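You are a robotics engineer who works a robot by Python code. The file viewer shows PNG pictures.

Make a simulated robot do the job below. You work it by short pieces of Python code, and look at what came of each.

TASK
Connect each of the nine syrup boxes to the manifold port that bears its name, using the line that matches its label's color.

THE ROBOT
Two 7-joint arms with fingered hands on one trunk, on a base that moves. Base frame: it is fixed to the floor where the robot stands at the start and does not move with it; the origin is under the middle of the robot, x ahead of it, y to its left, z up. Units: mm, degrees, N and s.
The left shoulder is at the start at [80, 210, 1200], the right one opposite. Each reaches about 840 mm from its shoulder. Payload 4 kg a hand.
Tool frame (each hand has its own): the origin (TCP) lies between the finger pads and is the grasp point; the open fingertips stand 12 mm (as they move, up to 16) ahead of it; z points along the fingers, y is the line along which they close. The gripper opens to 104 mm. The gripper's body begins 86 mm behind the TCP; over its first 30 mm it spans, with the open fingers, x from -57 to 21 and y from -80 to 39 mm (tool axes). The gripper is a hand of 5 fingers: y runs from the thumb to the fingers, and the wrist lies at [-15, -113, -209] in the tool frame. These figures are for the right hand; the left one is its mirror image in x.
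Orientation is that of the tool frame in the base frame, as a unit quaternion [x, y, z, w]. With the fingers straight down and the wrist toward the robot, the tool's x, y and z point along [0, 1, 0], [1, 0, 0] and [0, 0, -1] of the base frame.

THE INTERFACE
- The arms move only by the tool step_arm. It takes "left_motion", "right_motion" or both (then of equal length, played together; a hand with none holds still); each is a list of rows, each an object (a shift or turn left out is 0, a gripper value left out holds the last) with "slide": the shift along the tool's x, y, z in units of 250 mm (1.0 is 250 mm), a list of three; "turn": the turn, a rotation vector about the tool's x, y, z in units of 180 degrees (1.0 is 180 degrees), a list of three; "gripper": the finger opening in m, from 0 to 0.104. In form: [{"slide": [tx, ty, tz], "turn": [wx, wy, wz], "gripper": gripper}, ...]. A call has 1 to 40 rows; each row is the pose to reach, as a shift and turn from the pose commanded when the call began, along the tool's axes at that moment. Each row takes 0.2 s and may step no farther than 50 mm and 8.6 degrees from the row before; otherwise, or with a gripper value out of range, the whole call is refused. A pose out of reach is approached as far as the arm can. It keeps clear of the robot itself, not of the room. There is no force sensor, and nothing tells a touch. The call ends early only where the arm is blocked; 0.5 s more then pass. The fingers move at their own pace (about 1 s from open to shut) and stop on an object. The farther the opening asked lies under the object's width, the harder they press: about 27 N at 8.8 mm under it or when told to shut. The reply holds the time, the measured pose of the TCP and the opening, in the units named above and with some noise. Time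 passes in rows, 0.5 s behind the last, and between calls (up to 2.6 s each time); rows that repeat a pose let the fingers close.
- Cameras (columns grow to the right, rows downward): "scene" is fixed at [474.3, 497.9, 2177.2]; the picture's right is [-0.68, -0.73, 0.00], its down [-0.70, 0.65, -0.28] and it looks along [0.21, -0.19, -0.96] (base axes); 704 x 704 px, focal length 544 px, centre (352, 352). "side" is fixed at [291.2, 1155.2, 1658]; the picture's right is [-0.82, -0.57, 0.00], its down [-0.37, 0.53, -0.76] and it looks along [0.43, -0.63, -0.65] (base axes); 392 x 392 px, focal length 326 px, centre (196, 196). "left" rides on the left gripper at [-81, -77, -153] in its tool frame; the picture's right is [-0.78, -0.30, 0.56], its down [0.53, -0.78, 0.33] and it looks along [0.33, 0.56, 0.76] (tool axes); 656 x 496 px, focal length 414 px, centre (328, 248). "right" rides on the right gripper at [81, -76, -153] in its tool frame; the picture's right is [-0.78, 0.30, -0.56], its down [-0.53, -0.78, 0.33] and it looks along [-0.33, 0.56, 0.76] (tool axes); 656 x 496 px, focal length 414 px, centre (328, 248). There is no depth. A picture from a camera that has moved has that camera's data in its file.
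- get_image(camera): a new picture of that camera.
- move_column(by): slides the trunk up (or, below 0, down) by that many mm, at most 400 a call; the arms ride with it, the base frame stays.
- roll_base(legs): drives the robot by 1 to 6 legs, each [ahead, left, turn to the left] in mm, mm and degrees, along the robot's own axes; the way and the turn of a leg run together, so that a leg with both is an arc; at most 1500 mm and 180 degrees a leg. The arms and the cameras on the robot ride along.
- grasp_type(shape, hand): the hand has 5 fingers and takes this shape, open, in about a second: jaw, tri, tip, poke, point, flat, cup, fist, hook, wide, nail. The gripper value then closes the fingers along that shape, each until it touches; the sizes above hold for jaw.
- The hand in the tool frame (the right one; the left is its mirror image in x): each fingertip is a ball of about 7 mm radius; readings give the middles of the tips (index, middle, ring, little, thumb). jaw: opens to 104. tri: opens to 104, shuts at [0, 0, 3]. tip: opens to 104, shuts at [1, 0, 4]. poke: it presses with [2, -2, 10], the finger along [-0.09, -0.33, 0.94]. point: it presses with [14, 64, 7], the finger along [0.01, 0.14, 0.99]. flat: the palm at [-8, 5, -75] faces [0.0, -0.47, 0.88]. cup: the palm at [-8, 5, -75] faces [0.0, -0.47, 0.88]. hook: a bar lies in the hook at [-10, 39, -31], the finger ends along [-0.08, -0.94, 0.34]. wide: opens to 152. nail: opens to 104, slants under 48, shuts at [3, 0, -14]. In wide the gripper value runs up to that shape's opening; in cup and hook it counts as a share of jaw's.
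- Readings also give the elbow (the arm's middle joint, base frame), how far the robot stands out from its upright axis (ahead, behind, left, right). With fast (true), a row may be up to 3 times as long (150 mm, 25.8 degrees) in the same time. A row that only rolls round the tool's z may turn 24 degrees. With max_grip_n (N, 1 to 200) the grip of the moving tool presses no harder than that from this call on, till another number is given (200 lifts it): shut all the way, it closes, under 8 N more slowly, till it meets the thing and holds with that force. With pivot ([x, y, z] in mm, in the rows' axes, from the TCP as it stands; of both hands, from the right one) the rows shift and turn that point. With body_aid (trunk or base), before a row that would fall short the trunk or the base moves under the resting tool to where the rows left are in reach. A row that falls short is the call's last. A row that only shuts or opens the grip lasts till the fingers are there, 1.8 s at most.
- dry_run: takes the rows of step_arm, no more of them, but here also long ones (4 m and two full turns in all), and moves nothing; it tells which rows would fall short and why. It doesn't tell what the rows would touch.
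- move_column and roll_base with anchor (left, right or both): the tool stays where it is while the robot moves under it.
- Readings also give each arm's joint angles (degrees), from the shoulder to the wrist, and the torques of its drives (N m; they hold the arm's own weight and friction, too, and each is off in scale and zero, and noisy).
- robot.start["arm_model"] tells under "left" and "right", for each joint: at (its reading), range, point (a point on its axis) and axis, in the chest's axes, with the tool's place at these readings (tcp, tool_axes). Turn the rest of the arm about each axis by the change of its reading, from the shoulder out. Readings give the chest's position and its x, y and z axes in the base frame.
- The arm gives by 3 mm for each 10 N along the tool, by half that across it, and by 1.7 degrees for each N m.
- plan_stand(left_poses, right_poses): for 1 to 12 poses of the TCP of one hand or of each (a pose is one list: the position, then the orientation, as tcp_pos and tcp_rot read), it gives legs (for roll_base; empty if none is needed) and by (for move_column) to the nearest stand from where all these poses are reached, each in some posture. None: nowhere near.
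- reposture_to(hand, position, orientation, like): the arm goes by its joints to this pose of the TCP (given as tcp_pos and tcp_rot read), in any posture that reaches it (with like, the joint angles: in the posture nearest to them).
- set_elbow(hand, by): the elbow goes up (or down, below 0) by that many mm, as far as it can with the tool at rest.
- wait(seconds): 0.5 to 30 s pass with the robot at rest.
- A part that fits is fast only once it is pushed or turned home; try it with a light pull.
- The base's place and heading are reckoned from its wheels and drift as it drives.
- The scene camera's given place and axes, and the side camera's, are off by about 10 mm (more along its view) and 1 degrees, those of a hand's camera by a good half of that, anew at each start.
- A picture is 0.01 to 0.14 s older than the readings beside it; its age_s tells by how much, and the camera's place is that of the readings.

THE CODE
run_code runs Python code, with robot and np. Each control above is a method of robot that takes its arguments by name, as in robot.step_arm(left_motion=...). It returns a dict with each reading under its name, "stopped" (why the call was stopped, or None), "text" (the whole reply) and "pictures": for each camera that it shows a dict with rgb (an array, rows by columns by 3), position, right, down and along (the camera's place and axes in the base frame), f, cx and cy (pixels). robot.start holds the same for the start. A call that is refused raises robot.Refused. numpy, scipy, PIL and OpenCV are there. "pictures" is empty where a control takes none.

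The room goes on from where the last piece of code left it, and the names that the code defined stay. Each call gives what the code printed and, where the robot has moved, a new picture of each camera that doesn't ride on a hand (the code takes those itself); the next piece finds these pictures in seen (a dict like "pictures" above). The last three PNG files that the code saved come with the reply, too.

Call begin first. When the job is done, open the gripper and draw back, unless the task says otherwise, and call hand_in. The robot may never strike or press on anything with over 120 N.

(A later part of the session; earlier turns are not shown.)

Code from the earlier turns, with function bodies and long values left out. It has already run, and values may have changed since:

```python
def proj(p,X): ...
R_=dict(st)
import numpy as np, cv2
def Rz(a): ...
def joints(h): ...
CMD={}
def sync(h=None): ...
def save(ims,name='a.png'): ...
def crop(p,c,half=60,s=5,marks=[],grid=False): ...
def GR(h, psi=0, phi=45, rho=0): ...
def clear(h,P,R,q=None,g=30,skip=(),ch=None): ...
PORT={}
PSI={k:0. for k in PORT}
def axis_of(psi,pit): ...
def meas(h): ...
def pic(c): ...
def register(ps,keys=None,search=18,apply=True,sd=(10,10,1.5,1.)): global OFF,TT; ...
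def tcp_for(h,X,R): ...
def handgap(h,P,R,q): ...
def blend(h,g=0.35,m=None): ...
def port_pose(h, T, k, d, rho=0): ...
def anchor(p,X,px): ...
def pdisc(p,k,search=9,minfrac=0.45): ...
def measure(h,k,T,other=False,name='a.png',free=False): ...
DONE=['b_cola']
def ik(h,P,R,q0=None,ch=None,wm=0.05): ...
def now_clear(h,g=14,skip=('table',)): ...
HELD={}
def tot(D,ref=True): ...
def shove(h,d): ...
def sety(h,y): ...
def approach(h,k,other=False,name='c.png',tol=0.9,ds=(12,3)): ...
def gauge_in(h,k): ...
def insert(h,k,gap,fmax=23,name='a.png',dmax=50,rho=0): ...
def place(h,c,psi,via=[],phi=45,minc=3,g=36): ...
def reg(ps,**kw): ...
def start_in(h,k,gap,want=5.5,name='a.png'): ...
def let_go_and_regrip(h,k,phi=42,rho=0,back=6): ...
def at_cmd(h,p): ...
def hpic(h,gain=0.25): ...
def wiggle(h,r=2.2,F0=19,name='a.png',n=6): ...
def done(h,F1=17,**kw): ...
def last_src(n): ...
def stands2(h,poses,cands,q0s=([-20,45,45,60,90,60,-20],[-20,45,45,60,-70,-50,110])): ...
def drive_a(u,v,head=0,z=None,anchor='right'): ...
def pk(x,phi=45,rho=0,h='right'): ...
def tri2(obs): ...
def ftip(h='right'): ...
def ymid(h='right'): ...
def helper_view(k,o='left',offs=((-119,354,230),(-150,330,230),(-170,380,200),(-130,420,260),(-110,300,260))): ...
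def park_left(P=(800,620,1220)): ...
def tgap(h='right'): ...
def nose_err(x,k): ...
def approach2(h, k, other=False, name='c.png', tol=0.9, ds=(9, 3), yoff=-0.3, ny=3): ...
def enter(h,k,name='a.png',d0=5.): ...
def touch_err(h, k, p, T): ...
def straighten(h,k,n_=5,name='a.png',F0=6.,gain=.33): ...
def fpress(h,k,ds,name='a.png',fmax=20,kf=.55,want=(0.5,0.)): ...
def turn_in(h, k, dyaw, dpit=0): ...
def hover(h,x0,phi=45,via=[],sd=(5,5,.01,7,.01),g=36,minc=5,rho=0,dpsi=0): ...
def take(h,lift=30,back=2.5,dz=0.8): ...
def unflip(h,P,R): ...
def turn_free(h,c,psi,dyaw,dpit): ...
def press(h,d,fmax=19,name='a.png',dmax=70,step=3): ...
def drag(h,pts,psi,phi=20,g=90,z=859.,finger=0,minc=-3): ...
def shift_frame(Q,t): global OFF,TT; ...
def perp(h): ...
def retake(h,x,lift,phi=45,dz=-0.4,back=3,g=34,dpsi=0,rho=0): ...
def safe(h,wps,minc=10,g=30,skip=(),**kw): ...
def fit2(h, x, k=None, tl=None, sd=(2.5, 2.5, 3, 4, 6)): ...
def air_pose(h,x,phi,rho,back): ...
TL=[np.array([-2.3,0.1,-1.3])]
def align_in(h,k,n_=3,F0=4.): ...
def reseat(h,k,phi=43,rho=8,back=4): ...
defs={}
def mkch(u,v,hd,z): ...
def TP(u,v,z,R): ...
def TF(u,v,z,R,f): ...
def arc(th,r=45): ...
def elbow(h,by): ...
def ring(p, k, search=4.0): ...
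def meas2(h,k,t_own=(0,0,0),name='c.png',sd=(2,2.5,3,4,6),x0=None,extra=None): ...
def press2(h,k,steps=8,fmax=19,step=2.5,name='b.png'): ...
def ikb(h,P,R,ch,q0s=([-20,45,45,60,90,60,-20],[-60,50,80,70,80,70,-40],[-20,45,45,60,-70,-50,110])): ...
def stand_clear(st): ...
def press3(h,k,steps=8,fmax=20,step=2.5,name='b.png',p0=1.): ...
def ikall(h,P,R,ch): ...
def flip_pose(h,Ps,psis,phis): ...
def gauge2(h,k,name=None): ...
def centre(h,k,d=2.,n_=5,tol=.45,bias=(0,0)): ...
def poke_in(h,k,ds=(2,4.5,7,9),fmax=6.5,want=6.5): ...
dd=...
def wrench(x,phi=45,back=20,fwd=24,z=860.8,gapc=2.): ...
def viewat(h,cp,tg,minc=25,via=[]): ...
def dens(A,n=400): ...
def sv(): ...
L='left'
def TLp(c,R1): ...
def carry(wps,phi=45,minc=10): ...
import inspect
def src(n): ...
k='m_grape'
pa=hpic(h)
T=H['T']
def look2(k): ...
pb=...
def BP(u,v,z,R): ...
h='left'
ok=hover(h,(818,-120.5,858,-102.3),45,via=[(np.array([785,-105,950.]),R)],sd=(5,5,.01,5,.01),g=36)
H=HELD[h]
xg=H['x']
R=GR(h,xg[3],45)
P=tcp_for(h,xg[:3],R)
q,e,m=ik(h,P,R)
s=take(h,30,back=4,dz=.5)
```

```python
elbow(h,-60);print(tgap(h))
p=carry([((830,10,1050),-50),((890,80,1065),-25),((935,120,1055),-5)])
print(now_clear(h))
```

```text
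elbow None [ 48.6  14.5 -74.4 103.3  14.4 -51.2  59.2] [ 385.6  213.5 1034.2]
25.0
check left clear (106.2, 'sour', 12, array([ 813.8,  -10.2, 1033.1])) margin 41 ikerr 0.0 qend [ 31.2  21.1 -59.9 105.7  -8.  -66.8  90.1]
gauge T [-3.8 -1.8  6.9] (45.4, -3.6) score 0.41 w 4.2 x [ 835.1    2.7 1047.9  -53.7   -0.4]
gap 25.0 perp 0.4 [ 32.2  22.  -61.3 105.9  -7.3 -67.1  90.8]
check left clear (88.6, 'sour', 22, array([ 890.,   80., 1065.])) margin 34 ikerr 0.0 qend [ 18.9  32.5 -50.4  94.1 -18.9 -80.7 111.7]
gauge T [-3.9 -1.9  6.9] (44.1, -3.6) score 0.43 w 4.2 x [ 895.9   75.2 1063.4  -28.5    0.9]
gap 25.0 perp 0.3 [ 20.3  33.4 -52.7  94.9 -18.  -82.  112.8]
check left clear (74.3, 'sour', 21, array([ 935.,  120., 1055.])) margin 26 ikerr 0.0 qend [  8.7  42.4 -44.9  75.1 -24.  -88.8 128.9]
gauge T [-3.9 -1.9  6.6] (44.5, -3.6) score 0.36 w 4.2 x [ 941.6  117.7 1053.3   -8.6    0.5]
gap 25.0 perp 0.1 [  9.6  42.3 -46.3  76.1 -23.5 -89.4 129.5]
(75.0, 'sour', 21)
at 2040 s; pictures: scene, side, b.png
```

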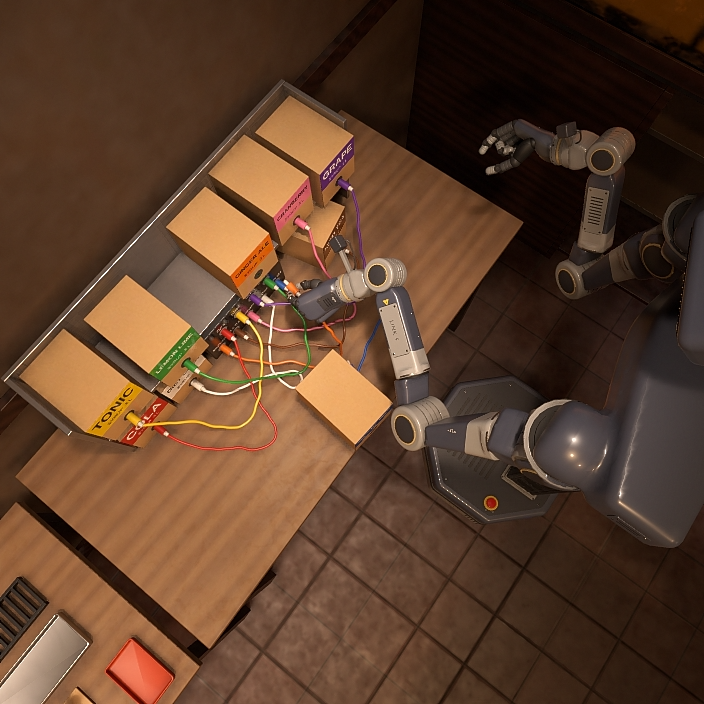

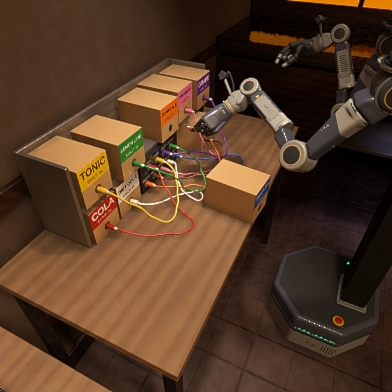

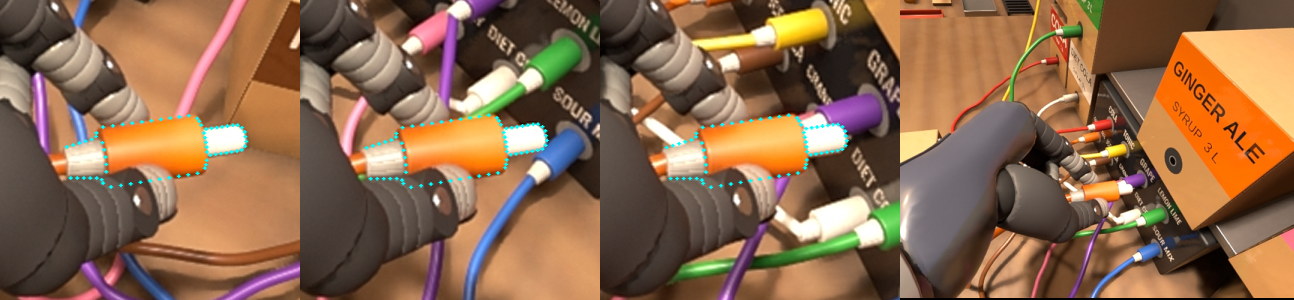

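```python
def OTH(h): return 'left' if h=='right' else 'right'
s_=defs['meas2'].replace("pic('left')","pic(OTH(h))");exec(s_);defs['meas2']=s_
def look2(k):
    p=pic(h);pl=pic(OTH(h))
    return np.vstack([crop(p,proj(p,PORT[k]-axis_of(PSI[k],0)*10),48,3),crop(pl,proj(pl,PORT[k]-axis_of(PSI[k],0)*10),24,6)])
k='b_ginger';TL[0]=np.zeros(3);T=H['T']
pa=hpic(h);dd=pdisc(pa,k,search=14);print(dd and (dd['px'],proj(pa,PORT[k]),anchor(pa,PORT[k],dd['px'])[1]))
P,R=port_pose(h,T,k,26);print(P)
safe(h,[(P,R)],g=14,step=10,astep=4,minc=8);blend(h,.3);pb=hpic(h)
register([pa,pb],keys=['b_ginger'],search=16,sd=(10,10,.7,.3),apply=False)
print(helper_view(k,o='right',offs=((-119,-354,230),(-150,-330,230),(-170,-380,200),(-130,-420,260),(-110,-300,260),(-180,-330,150))))
save([pic(h),pic('right')],'a.png')
```

```text
Traceback (most recent call last):
  File "code393", line 2, in <module>
    s_=defs['meas2'].replace("pic('left')","pic(OTH(h))");exec(s_);defs['meas2']=s_
       ~~~~^^^^^^^^^
KeyError: 'meas2'
at 2040 s; pictures: none, as the robot has not moved
```

```python
def OTH(h): return 'left' if h=='right' else 'right'
s_=inspect.getsource(meas2).replace("pic('left')","pic(OTH(h))");exec(s_);defs['meas2']=s_
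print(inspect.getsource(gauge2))
def look2(k):
    p=pic(h);pl=pic(OTH(h))
    return np.vstack([crop(p,proj(p,PORT[k]-axis_of(PSI[k],0)*10),48,3),crop(pl,proj(pl,PORT[k]-axis_of(PSI[k],0)*10),24,6)])
k='b_ginger';TL[0]=np.zeros(3);T=H['T']
pa=hpic(h);dd=pdisc(pa,k,search=14);print(dd and (dd['px'],proj(pa,PORT[k]),anchor(pa,PORT[k],dd['px'])[1]))
P,R=port_pose(h,T,k,26);print(P)
safe(h,[(P,R)],g=14,step=10,astep=4,minc=8);blend(h,.3);pb=hpic(h)
print(helper_view(k,o='right',offs=((-119,-354,230),(-150,-330,230),(-170,-380,200),(-130,-420,260),(-110,-300,260),(-180,-330,150))))
save([pic(h),pic('right')],'a.png')
```

```text
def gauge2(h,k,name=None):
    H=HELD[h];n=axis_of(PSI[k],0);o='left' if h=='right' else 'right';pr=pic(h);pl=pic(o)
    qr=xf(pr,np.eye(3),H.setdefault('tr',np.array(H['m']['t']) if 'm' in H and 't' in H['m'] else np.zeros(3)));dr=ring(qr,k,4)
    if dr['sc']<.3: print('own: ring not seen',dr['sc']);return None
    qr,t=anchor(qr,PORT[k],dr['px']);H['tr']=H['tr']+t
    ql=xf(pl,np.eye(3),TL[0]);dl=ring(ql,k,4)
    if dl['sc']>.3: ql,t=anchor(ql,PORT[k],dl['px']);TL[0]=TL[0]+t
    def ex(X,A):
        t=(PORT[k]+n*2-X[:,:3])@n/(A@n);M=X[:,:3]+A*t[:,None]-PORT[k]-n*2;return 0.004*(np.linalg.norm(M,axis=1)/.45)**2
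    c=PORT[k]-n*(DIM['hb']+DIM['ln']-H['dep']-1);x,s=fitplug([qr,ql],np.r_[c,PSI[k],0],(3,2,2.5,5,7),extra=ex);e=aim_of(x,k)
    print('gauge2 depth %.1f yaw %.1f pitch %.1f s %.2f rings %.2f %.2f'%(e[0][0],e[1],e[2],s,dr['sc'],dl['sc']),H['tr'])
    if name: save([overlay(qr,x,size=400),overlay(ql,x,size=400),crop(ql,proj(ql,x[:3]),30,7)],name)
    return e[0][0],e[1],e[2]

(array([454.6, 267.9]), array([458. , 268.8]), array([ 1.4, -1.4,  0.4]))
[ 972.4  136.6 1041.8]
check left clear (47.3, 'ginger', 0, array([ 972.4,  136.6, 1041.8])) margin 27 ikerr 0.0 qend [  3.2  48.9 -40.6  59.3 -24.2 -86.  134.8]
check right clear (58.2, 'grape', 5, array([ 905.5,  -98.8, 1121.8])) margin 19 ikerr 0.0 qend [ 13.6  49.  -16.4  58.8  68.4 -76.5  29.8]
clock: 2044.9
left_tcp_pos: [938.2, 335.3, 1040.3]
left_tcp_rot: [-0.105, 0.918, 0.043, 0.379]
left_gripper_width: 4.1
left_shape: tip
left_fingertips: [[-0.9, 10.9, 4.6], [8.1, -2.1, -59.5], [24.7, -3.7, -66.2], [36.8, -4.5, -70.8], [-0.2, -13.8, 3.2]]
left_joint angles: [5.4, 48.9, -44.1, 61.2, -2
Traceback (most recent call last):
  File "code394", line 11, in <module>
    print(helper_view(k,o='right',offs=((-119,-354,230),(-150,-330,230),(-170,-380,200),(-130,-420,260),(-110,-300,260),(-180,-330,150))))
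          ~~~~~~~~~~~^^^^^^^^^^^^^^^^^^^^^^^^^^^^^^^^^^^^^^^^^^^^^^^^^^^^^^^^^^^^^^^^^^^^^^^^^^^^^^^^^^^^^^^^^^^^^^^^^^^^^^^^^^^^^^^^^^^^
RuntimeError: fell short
at 2045 s; pictures: scene, side
```

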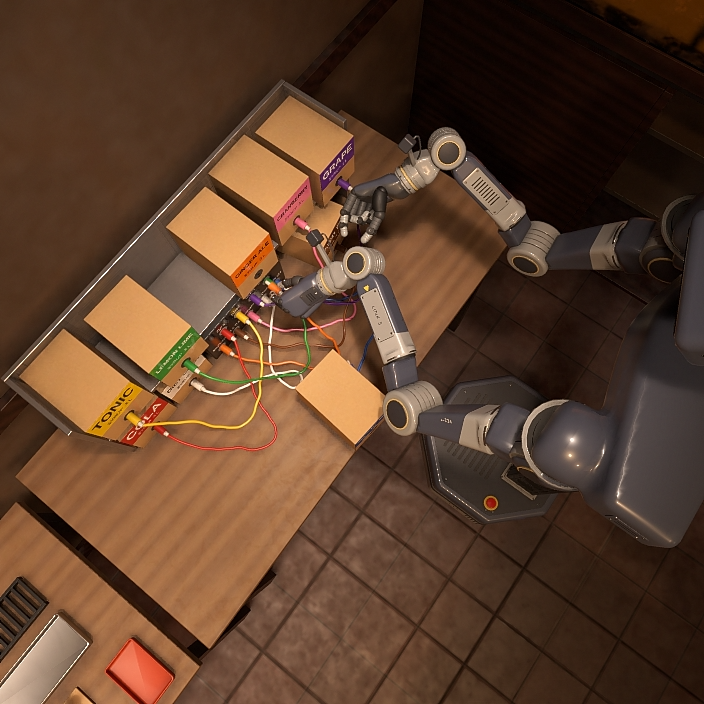

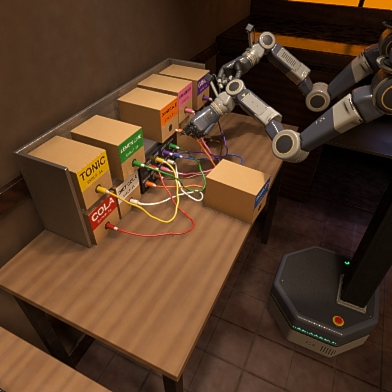

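```python
print(meas('right')[0],meas(L)[0],CMD[L][0],tgap(h),joints('right'),handgap('right',*meas('right'),joints('right')))
print(R_['text'][-900:] if 'text' in R_ else '')
save([pic(h),pic('right')],'a.png')
```

```text
[ 870.2  -17.  1181.4] [ 971.5  139.2 1039.9] [ 972.2  137.8 1041. ] 24.700000000000003 [ -3.8  46.1  -1.9  76.4  50.3 -81.6  46.2] -8.982732455819864
: [534.8, 299.6, 1115.5]
right_tcp_pos: [870.5, 161.9, 1181.8]
right_tcp_rot: [0.548, 0.615, 0.213, -0.525]
right_gripper_width: 33.0
right_shape: tip
right_fingertips: [[1.2, 24.7, 4.6], [-8.9, -3.4, -47.3], [-24.2, -5.9, -55.8], [-35.5, -8.1, -60.9], [-0.1, -24.8, 3.1]]
right_joint angles: [-3.8, 46.1, -1.9, 76.4, 50.3, -81.6, 46.2]
right_joint torques: [-0.48, 11.5, 2.06, 4.04, 0.53, 0.79, 0.12]
right_elbow: [619.1, -136.5, 1103.5]
right hand out of reach, approached as far as the arm can: row 9 (row 9: the arm would meet the other arm; short by 13.0 mm and 2.0 degrees)
right joints allow a turn about the tool's z of: [100.0, -100.0]
trunk travel left (down, up): [-701.0, 139.0]
robot x, y, heading: [302.8, -5.3, 12.4]
stands out: [712.0, 270.0, 318.0, 278.0]
chest position: [304.3, -2.2, 1325.9]
chest axes: [[0.9761, 0.2171, -0.0034], [-0.2171, 0.9761, -0.0002], [0.0033, 0.001, 1.0]]
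at 2045 s; pictures: a.png
```

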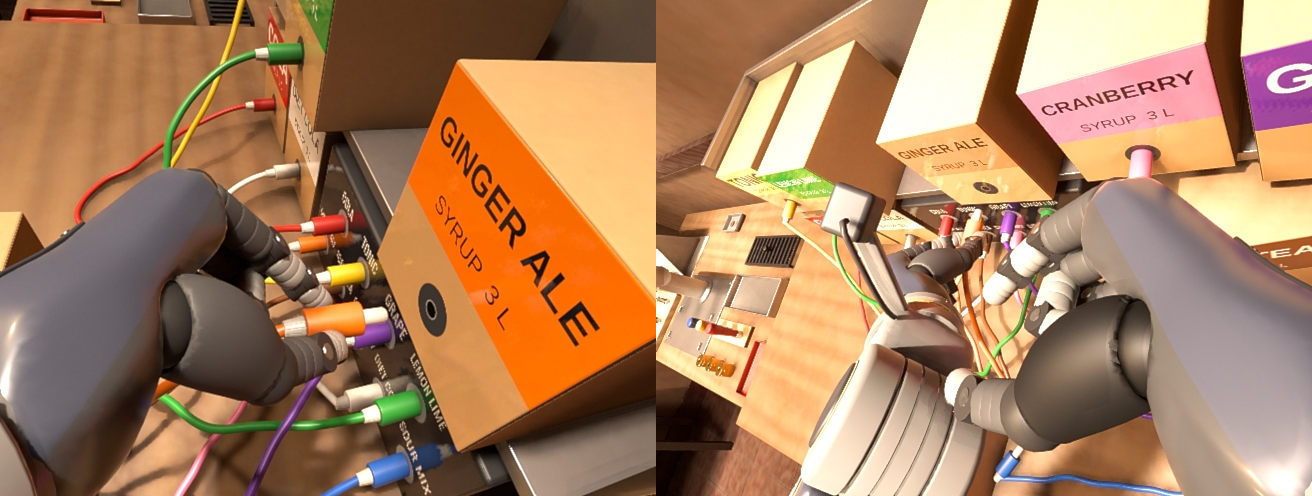

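```python
s_=inspect.getsource(helper_view) if 'helper_view' not in defs else defs['helper_view']
s_=s_.replace("P+[-30,90,60]","P+[-30,90 if o=='left' else -90,60]");exec(s_);defs['helper_view']=s_
sync('right');P,R=CMD['right'];safe('right',[(P+[0,-110,0],R)],minc=20)
print(helper_view(k,o='right',offs=((-119,-354,230),(-150,-330,230),(-170,-380,200),(-130,-420,260),(-110,-300,260),(-180,-330,150))))
sety(h,ymid(h)-.3);m=measure(h,k,H['T'],True,'c.png');H['T']=m['T'];print(tgap(h))
save([pic(h),pic('right')],'a.png')
```

```text
check right clear (105.2, 'grape', 6, array([ 870.2, -127. , 1181.4])) margin 26 ikerr 0.0 qend [ 11.9  46.9  -4.7  74.7  60.  -89.5  38.8]
check right clear (58.2, 'grape', 5, array([ 905.5,  -98.8, 1121.8])) margin 20 ikerr 0.0 qend [ 11.   48.5 -11.2  58.9  65.  -78.3  29.1]
True
own: shift [ 1.8 -0.8  0.8] tip-port [-24.2   0.7  -0. ] yaw -1.0 pitch 0.8 score 0.44 T [-3.6 -1.7  6.9] frac 1.00
two: shift [ 2.2 -0.6  0.3] tip-port [-24.3   0.8  -0. ] yaw -0.7 pitch 0.9 score 0.35 T [-3.6 -1.8  6.9]
24.700000000000003
at 2048 s; pictures: scene, side, c.png, a.png
```

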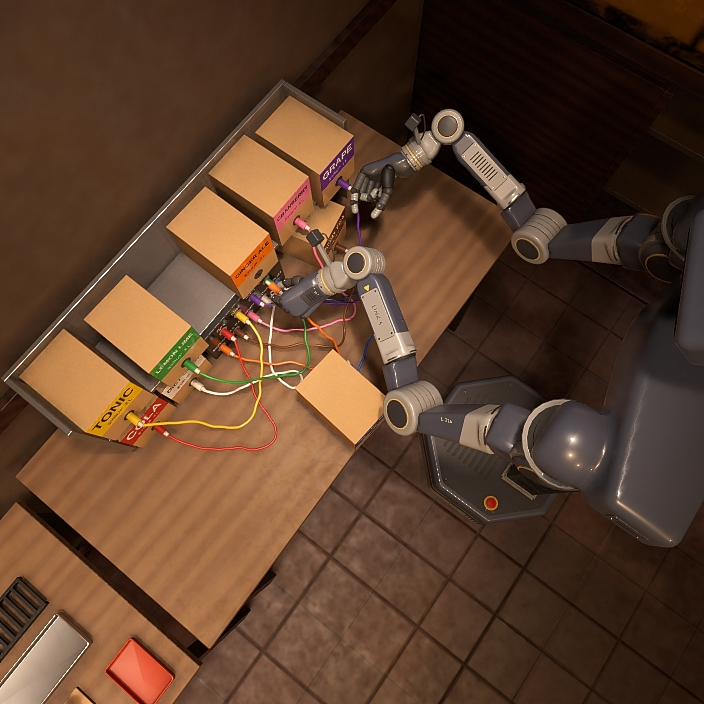

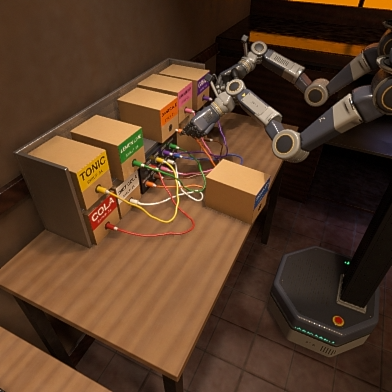

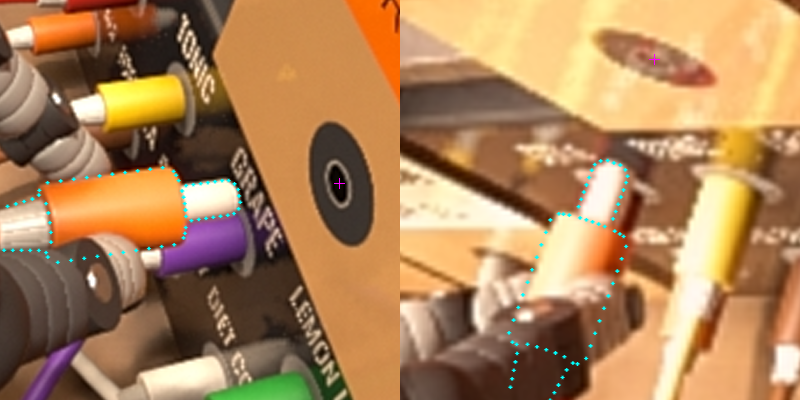

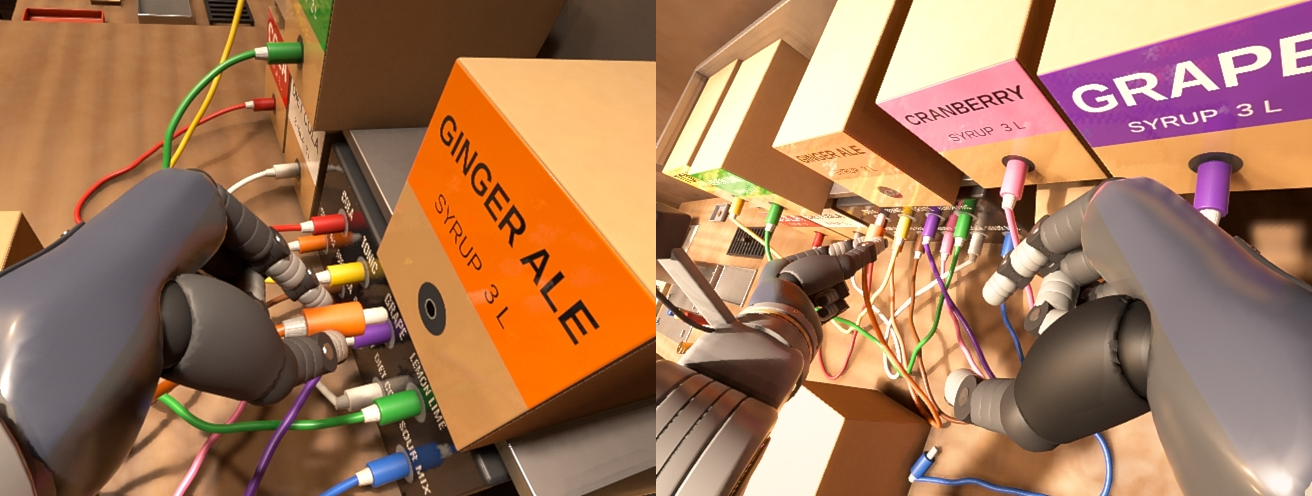

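```python
e=approach2(h,k,other=True,ds=(10,2.5))
e=meas2(h,k,H['m']['t']);e=centre(h,k);print(e,tgap(h))
```

```text
own: shift [ 1.8 -1.1  0.6] tip-port [-24.1   0.9  -0.3] yaw -0.8 pitch 1.0 score 0.44 T [-3.6 -1.8  7. ] frac 1.00
two: shift [ 2.2 -0.6  0.3] tip-port [-24.2   0.8   0. ] yaw -0.7 pitch 1.0 score 0.36 T [-3.7 -1.9  6.6]
own: shift [ 1.5 -1.6  0.1] tip-port [-10.6  -0.   -1.1] yaw 0.4 pitch 0.9 score 0.38 T [-3.4 -1.6  7.3] frac 1.00
two: shift [ 2.9 -0.9  0.2] tip-port [-11.1  -0.6   0.1] yaw 0.7 pitch 0.5 score 0.31 T [-4.  -2.3  5.9]
   nose [-11.1  -0.6   0. ] gap 24.4 (43.9, -3.1)
own: shift [ 2.2 -1.1  0.6] tip-port [-1.   1.   0.3] yaw -0.0 pitch 2.3 score 0.40 T [-3.7 -1.5  7.6] frac 0.88
two: shift [ 2.8 -1.   0.2] tip-port [-1.7  0.4  1.9] yaw 0.7 pitch 2.1 score 0.32 T [-4.4 -2.4  5.8]
   nose [-1.7  0.4  1.7] gap 24.4 (42.5, -3.6)
own: shift [ 2.3 -1.   0.7] tip-port [-1.8  0.7 -0.7] yaw 0.0 pitch 3.2 score 0.39 T [-3.6 -1.6  7.8] frac 0.87
two: shift [ 2.7 -0.9  0.2] tip-port [-2.2  0.2  0.4] yaw 0.2 pitch 3.0 score 0.31 T [-4.2 -2.1  6.6]
   nose [-2.2  0.2  0.2] gap 24.4 (41.6, -3.5)
clear (26.1, 'ginger', 0)
rings 0.91 0.96 [ 2.5 -0.9  0.8] nose [-2.1  0.4 -0.1] yaw 0.2 pitch 2.9 s 0.32 T [-4.  -1.9  7. ] (41.9, -3.4) gap 24.4
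[-2.1  0.4 -0.1] 24.4
at 2050 s; pictures: scene, side, c.png
```

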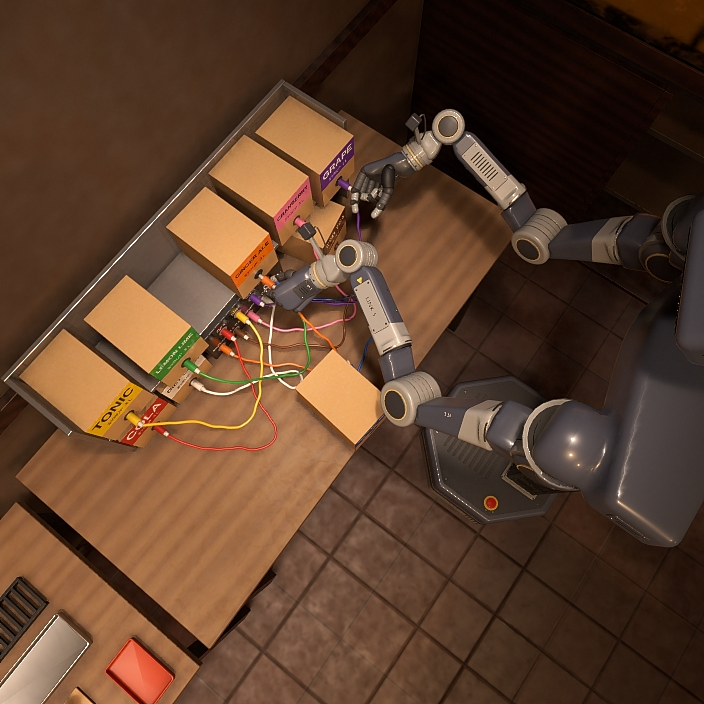

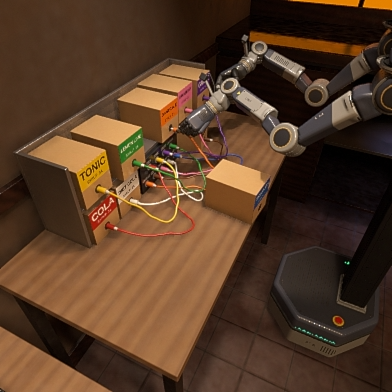

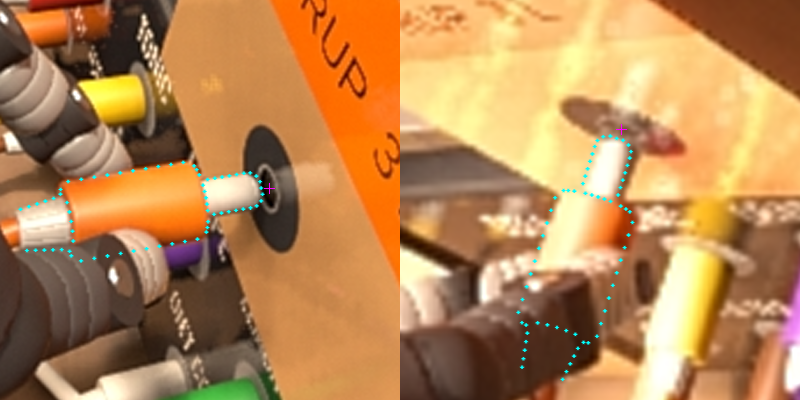

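```python
e,F=poke_in(h,k);print(e,F,tgap(h))
```

```text
cmd 2 adv 1.6 F [2.9 0.1 0.4]
rings 0.86 0.95 [ 1.3 -1.   0.2] nose [-0.3  0.4 -0.2] yaw 0.5 pitch 0.2 s 0.31 T [-4.4 -2.6  5.1] (44.6, -3.1) gap 24.7
cmd 4.5 adv 0.8 F [ 8.5 -0.7 -0.1]
rings 0.86 0.96 [ 0.4 -0.9 -0.2] nose [-0.5  0.4 -0.7] yaw 0.2 pitch -0.3 s 0.30 T [-3.8 -2.   4.7] (45.1, -3.5) gap 23.1
[-0.5  0.4 -0.7] [ 8.5 -0.7 -0.1] 23.1
at 2055 s; pictures: scene, side, c.png, b.png
```

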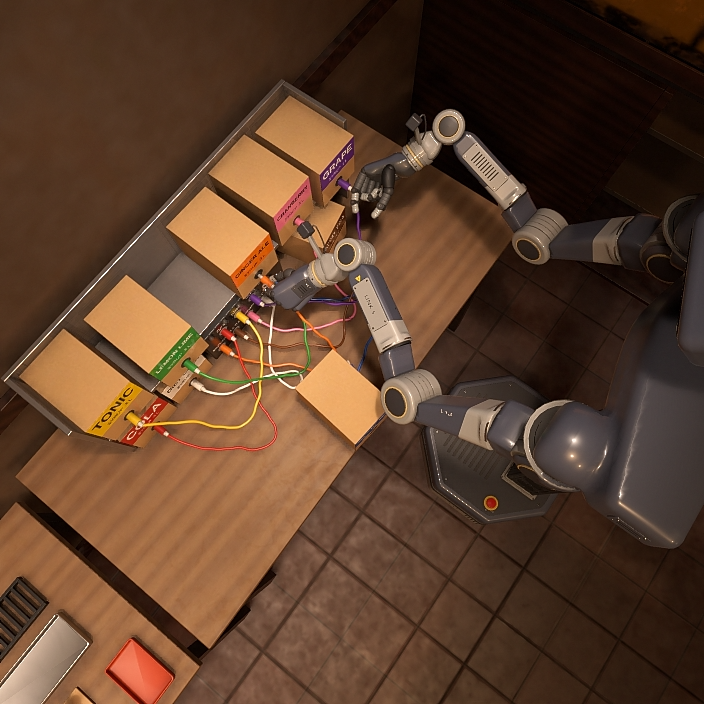

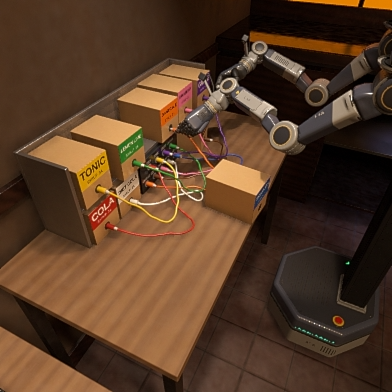

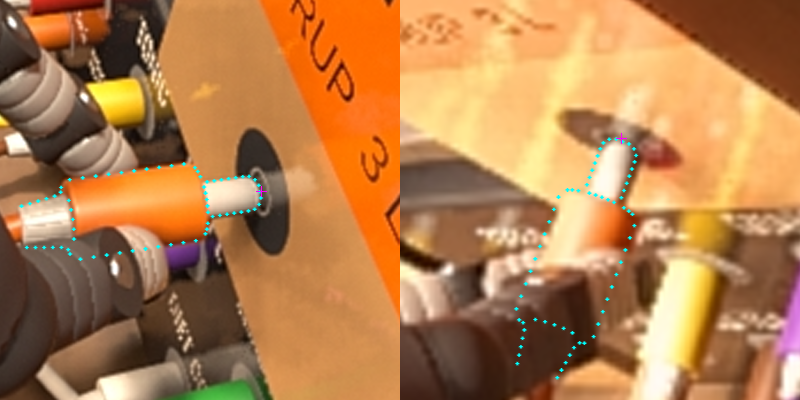

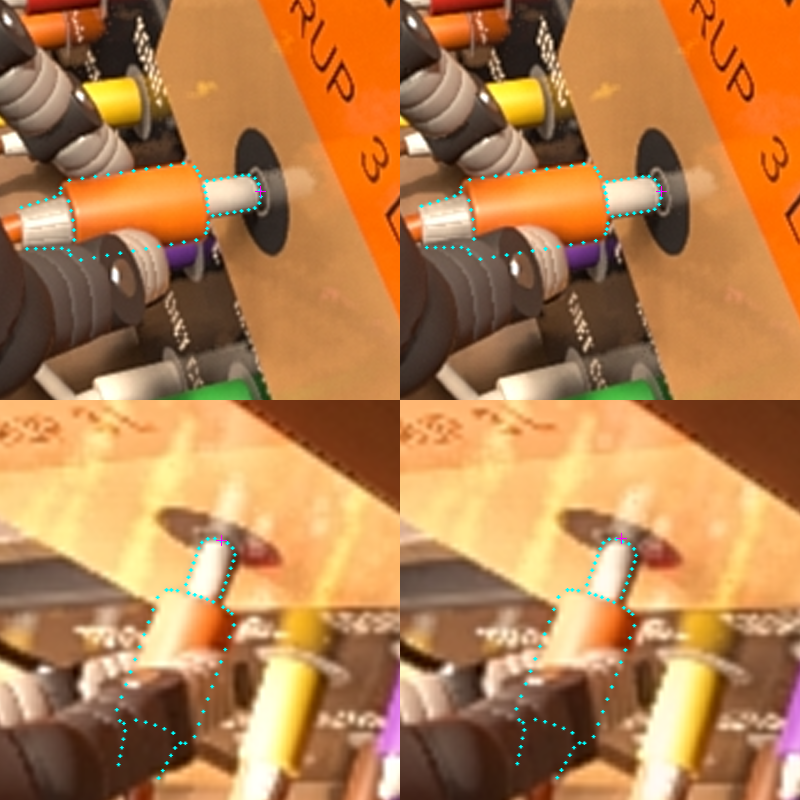

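```python
F=shove(h,-1.5);sety(h,ymid(h)-.3);e=meas2(h,k,H['m']['t'],sd=(1.5,2,2.5,3,4));e=centre(h,k,d=1.5,tol=.35,bias=(-0.1,0.7),n_=4);print(e)
e,F=poke_in(h,k,ds=(1.5,3,5,7,9),fmax=5.);print(e,F,tgap(h))
```

```text
cmd -1.5 adv 0.3 F [ 1.5  0.2 -0.3]
rings 0.89 0.95 [ 2.9 -1.8  0.6] nose [-0.8  1.2  2.4] yaw 5.6 pitch 2.4 s 0.29 T [-5.5 -2.1  4.9] (42.4, 2.1) gap 23.5
rings 0.82 0.97 [ 1.8 -1.5  0.2] nose [-1.7 -0.9  0.5] yaw 3.0 pitch 5.4 s 0.32 T [-5.6 -2.3  5.9] (39.4, -0.5) gap 24.1
rings 0.86 0.95 [ 2.5 -1.8  0.4] nose [-0.2 -0.8  0.7] yaw 3.0 pitch 5.3 s 0.31 T [-5.4 -2.3  5.9] (39.5, -0.6) gap 24.2
rings 0.87 0.98 [ 2.3 -1.6  0.4] nose [-0.8 -1.  -0.2] yaw -1.0 pitch 10.5 s 0.30 T [-3.8 -1.1  9. ] (34.3, -4.5) gap 24.8
rings 0.87 0.98 [ 2.2 -1.7  0.3] nose [-2.3 -2.2  2.5] yaw -3.4 pitch 11.4 s 0.30 T [-4.1 -1.8  7.6] (33.4, -6.8) gap 24.8
[-2.3 -2.2  2.5]
cmd 1.5 adv 1.0 F [ 0.4 -0.6  0.1]
rings 0.83 0.94 [ 1.8 -1.2  0.3] nose [ 1.2 -1.5  1.7] yaw -2.3 pitch 9.0 s 0.30 T [-4.3 -1.8  7.5] (35.7, -5.8) gap 24.8
cmd 3 adv 1.3 F [ 3.3 -0.9 -1. ]
rings 0.83 0.93 [ 1.3 -1.5 -0. ] nose [ 2.8 -1.6  2.6] yaw -5.2 pitch 16.7 s 0.30 T [-4.3 -0.9  9.9] (27.9, -8.4) gap 24.8
cmd 5 adv 4.0 F [ 3.6 -0.6 -0.2]
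rings 0.82 0.93 [ 1.6 -0.4  0.6] nose [ 5.1 -1.   3.2] yaw -3.3 pitch 14.9 s 0.30 T [-3.6 -0.7  9.9] (29.7, -6.7) gap 24.8
cmd 7 adv 5.1 F [ 5.2 -0.9  1.2]
rings 0.84 0.93 [ 1.2 -1.1  0.1] nose [ 5.8 -1.4  3.7] yaw -1.9 pitch 13.6 s 0.28 T [-3.1 -0.5  9.6] (31.1, -5.4) gap 23.6
[ 5.8 -1.4  3.7] [ 5.2 -0.9  1.2] 23.6
at 2066 s; pictures: scene, side, c.png, b.png
```

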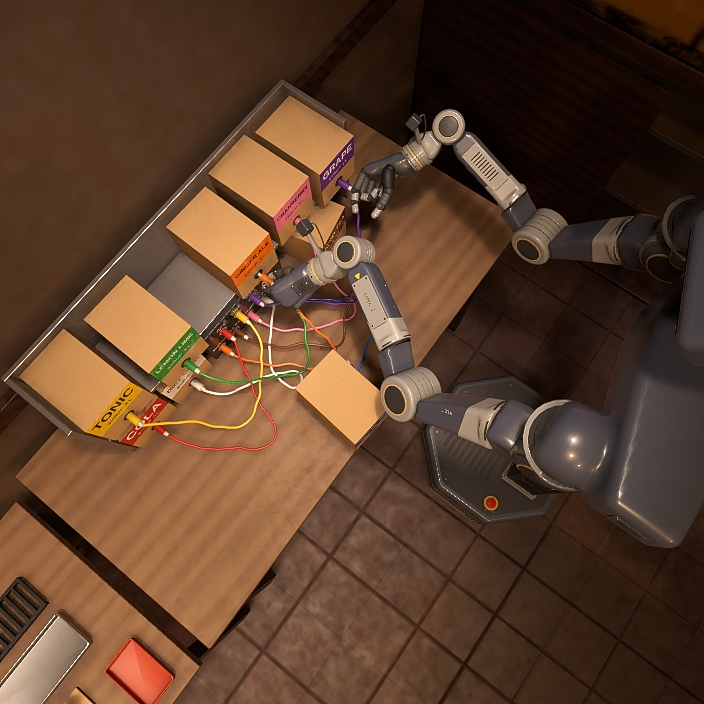

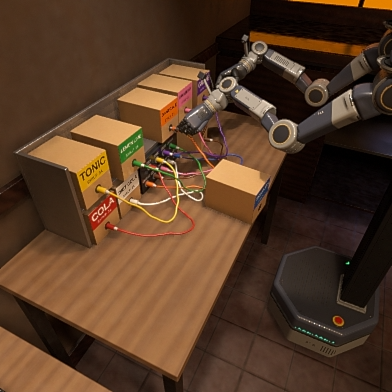

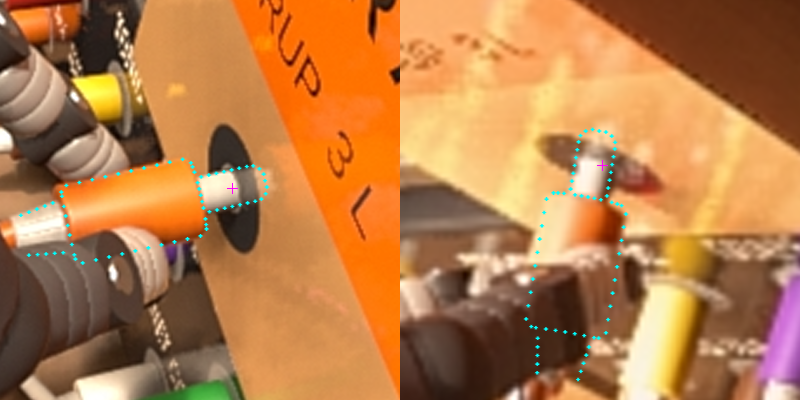

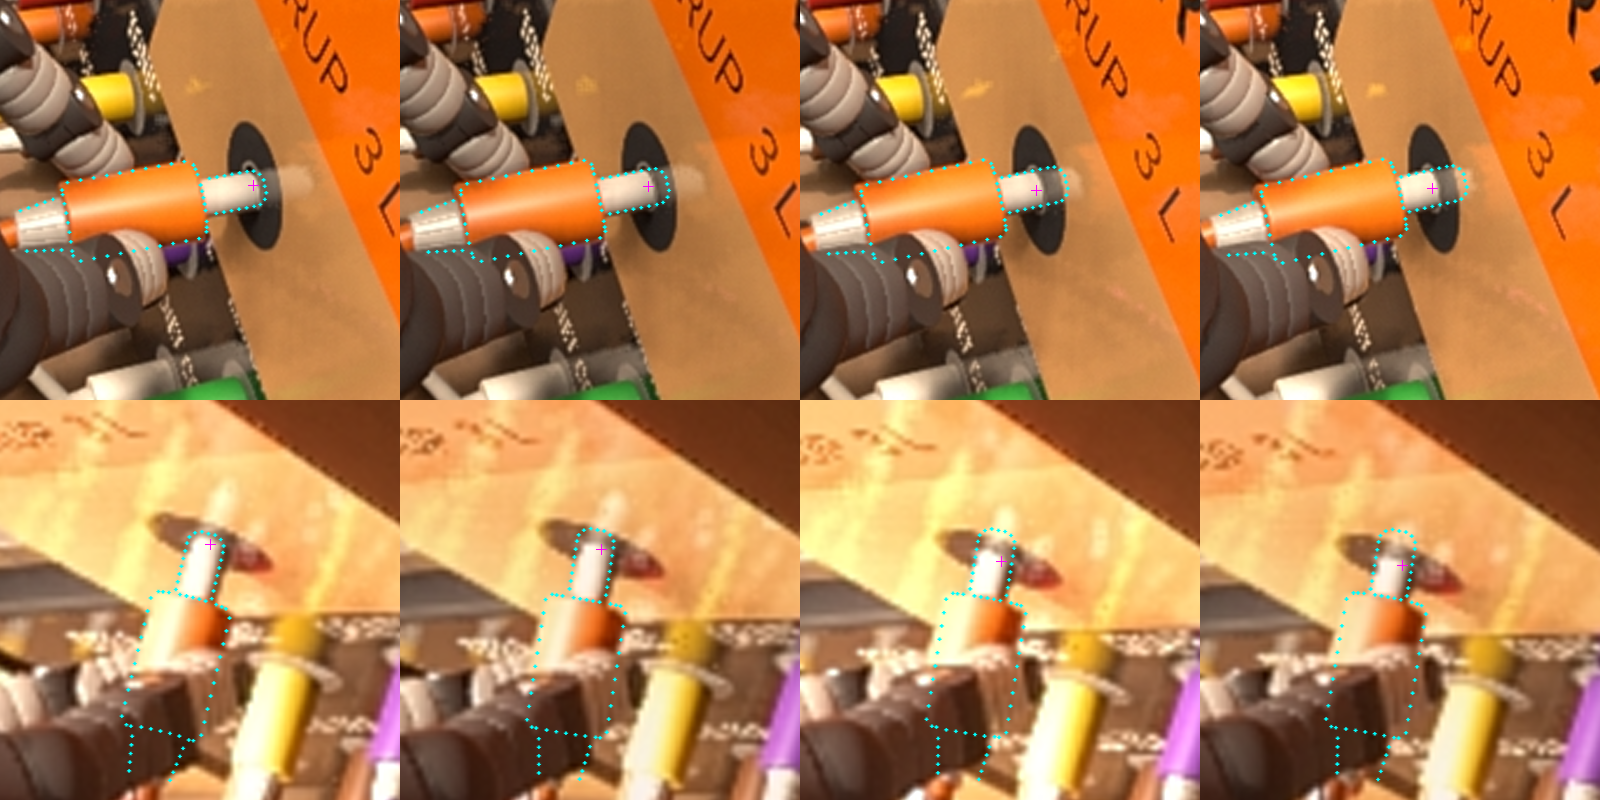

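```python
H['dep']=6
print(gauge2(h,k,'c.png'));print(gauge2(h,k));print(H['Pb'],H['P0'],H['d'],H['F'],tgap(h),ftip(h),meas(h)[0],PORT[k])
```

```text
gauge2 depth 5.8 yaw 1.5 pitch 6.0 s 0.27 rings 0.84 0.93 [ 1.7 -2.6 -0.4]
(np.float64(5.7785108673930345), np.float64(1.4932673379573624), np.float64(5.978113325996131))
gauge2 depth 6.0 yaw 1.1 pitch 7.6 s 0.27 rings 0.83 0.93 [ 1.7 -2.6 -0.4]
(np.float64(5.959056226735502), np.float64(1.1177187798754527), np.float64(7.636136971658863))
[ 995.7  134.2 1042. ] [ 995.7  134.2 1042. ] 7 [ 5.2 -0.9  1.2] 23.6 (array([-1. , 10.8,  4.9]), array([ -1.4, -12.8,   2.8]), 2.7) [1000.4  134.3 1042.3] [1034.2  132.8 1039.8]
at 2066 s; pictures: c.png
```

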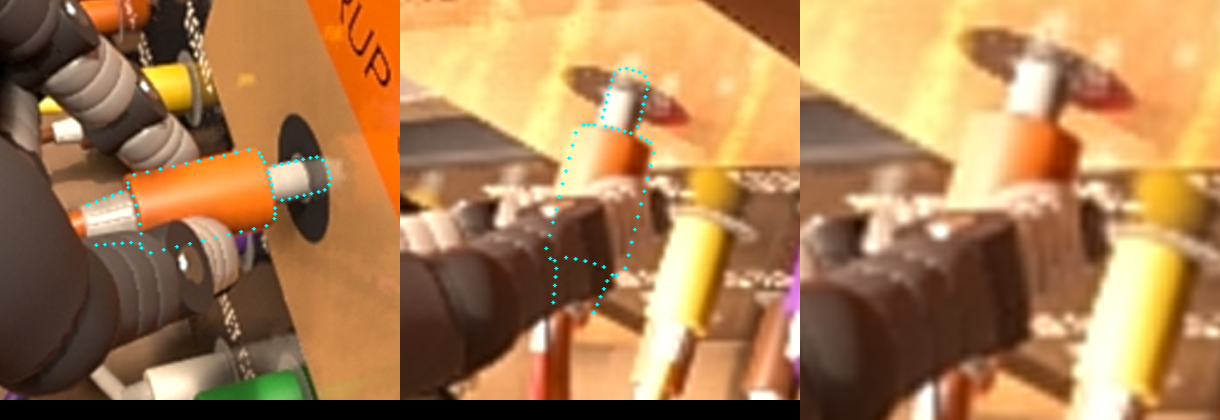

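```python
ims=[]
for d,dz in ((7,1.2),(8,1.2),(9.5,0.)):
    H['Pb']=H['Pb']+[0,0,dz];H['P0']=H['Pb'].copy()
    F=shove(h,d);g=gauge2(h,k);H['dep']=g[0];ims.append(look2(k));print(tgap(h),meas(h)[0])
    if F[0]>10:break
save(ims,'b.png')
```

```text
cmd 7 adv 6.2 F [ 3.8 -1.7  1.9]
gauge2 depth 7.2 yaw 2.0 pitch 3.2 s 0.27 rings 0.74 0.87 [ 0.8 -1.3 -0.1]
23.6 [1001.5  133.4 1042.9]
cmd 8 adv 6.4 F [ 5.  -1.9  1.3]
gauge2 depth 7.5 yaw 2.8 pitch 2.6 s 0.26 rings 0.77 0.86 [ 1.  -1.3 -0.1]
23.6 [1001.7  133.3 1043.2]
cmd 9.5 adv 8.4 F [ 7.  -1.7  1.4]
gauge2 depth 8.7 yaw 1.5 pitch 4.4 s 0.25 rings 0.78 0.82 [-0.1 -1.8 -0.8]
23.6 [1003.7  134.7 1043.7]
at 2067 s; pictures: scene, side, b.png
```

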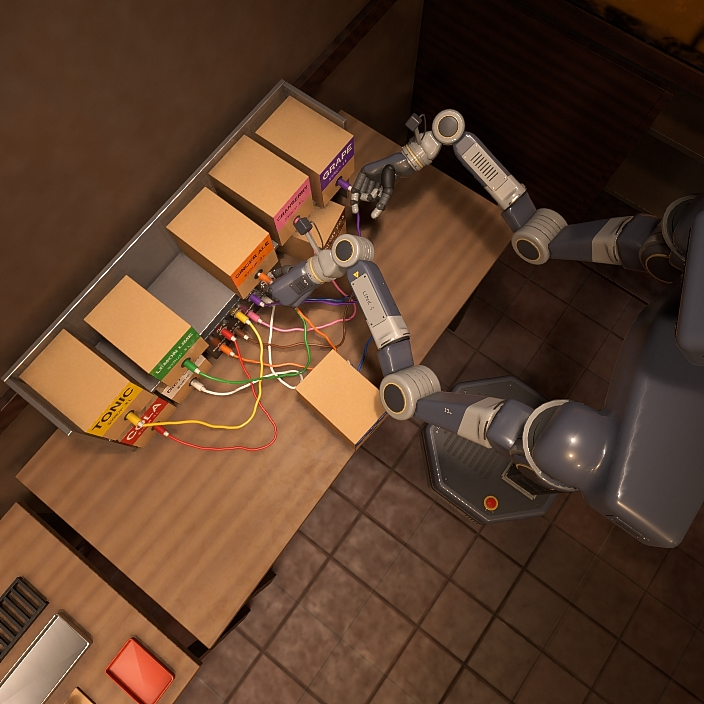

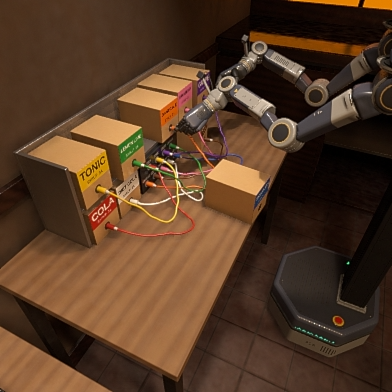

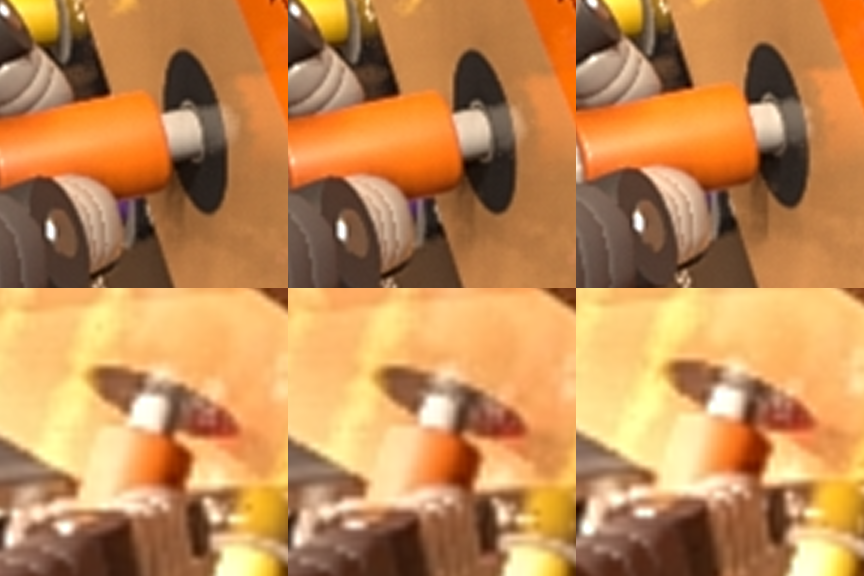

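```python
def press4(h,k,steps=6,fmax=19,step=2.2,name='b.png',p0=1.5,gain=1.):
    H=HELD[h];Q=Rz(PSI[k]);ims=[];home=False;fb=fz=0;m=1 if h=='right' else -1;g=gauge2(h,k) or (H['dep'],0,p0)
    for i in range(steps):
        Fn=np.clip(H['F'][0]+4,0,16)
        fb=np.clip(fb+gain*.2*np.clip(g[1],-4,4),-2.,2.);fz=np.clip(fz+gain*.12*np.clip(g[2]-p0,-5,5),-1.5,1.5)
        H['bias']=Q@np.array([0,m*.1*Fn+fb,.08*Fn+fz]);H['P0']=H['Pb']+H['bias']
        F=shove(h,round(H['d']+step,1));g2=gauge2(h,k);ims.append(look2(k))
        if g2 is None: break
        g=g2;H['dep']=g[0]
        if g[0]>12.6: home=True;break
        if F[0]>fmax:break
    save(ims[-5:],name);print('HOME' if home else 'NOT home','bias',H['bias'],'gap %.1f'%tgap(h),ftip(h));return home
press4(h,k,steps=5,fmax=17)
```

```text
gauge2 depth 8.8 yaw 1.1 pitch 4.8 s 0.25 rings 0.79 0.83 [-0.1 -1.8 -0.8]
cmd 11.7 adv 9.3 F [ 8.4 -2.2  1.3]
gauge2 depth 8.9 yaw 2.4 pitch 1.8 s 0.23 rings 0.79 0.79 [-0.3 -1.6 -0.8]
cmd 13.9 adv 10.1 F [10.4 -1.9  1.4]
gauge2 depth 9.8 yaw 1.3 pitch 2.0 s 0.22 rings 0.77 0.78 [ 1.2 -2.5 -0.6]
cmd 16.1 adv 10.6 F [12.3 -1.9  2. ]
gauge2 depth 10.7 yaw -0.1 pitch 0.9 s 0.22 rings 0.74 0.80 [ 1.  -1.3 -0.1]
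cmd 18.3 adv 16.0 F [ 8.9 -2.6  3.5]
gauge2 depth 14.0 yaw -0.2 pitch -0.2 s 0.19 rings 0.70 0.79 [-0.1 -2.  -0.8]
HOME bias [-0.  -0.6  1.7] gap 22.6 (array([-1. , 10.8,  4.9]), array([  0. , -11.8,   2.7]), 2.4)
at 2069 s; pictures: scene, side, b.png
```

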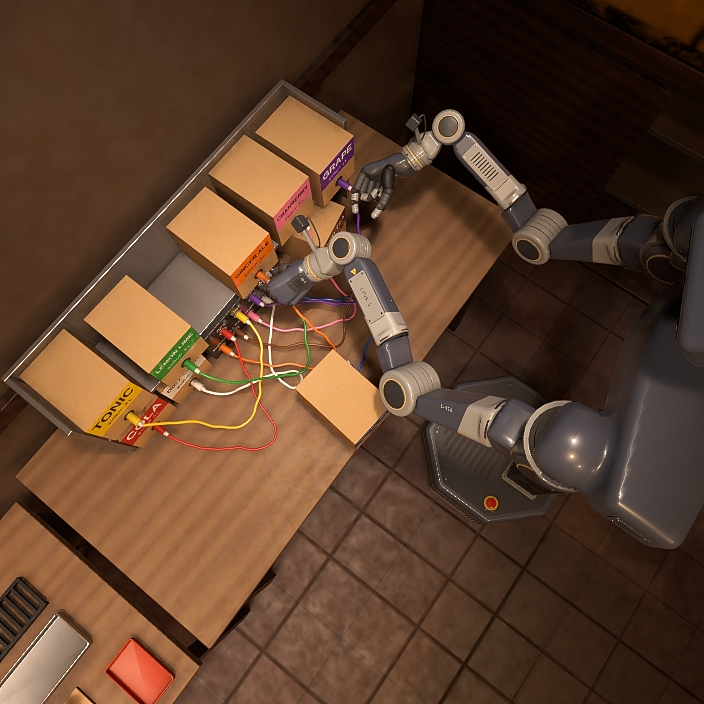

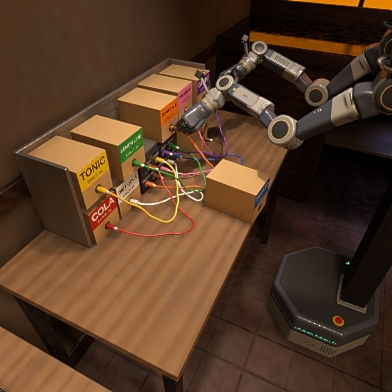

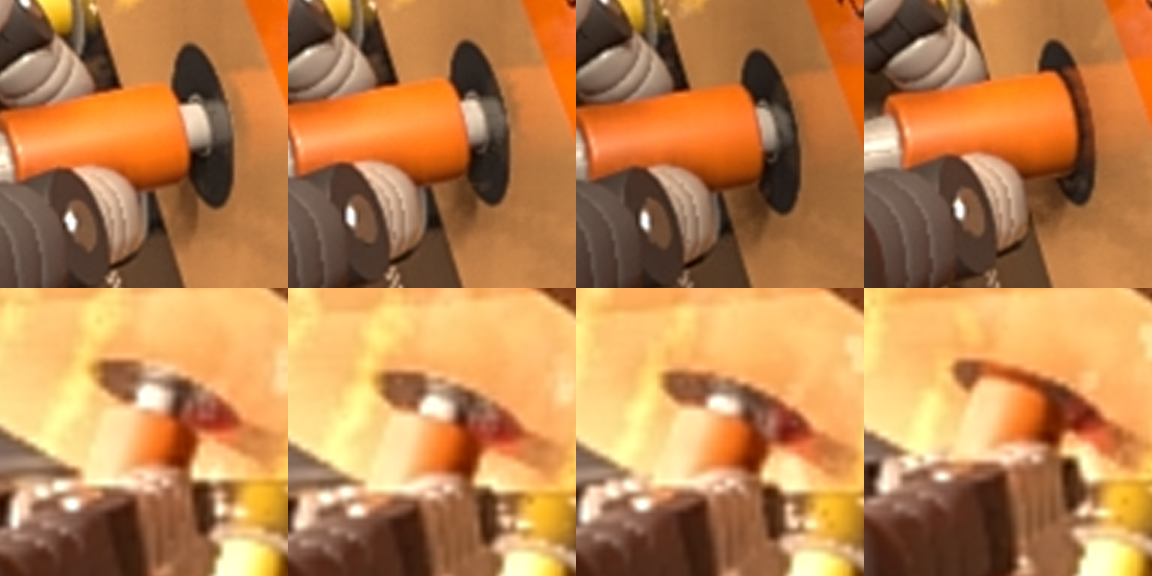

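```python
done(h,F1=13);print(DONE);save([pic('right')],'b.png')
```

```text
cmd 20.1 adv 16.5 F [10.  -2.5  2.5]
      depth 16.4 (off 1.5 px) yaw -2.9 pitch 12.0 s 0.24 T [-3.  -0.9  6.8]
eased [ 5.  -2.   2.6] adv 15.0
pull [-3.6 -2.3  1.5] adv 14.1
['b_cola', 'm_cran', 'b_cran', 'b_diet', 'm_diet', 'm_sour', 'b_tea', 'm_tea', 'b_grape', 'm_ginger', 'm_cola', 'm_tonic', 'b_tonic', 'b_lemon', 'm_lemon', 'm_grape', 'b_ginger']
at 2075 s; pictures: scene, side, a.png, b.png
```

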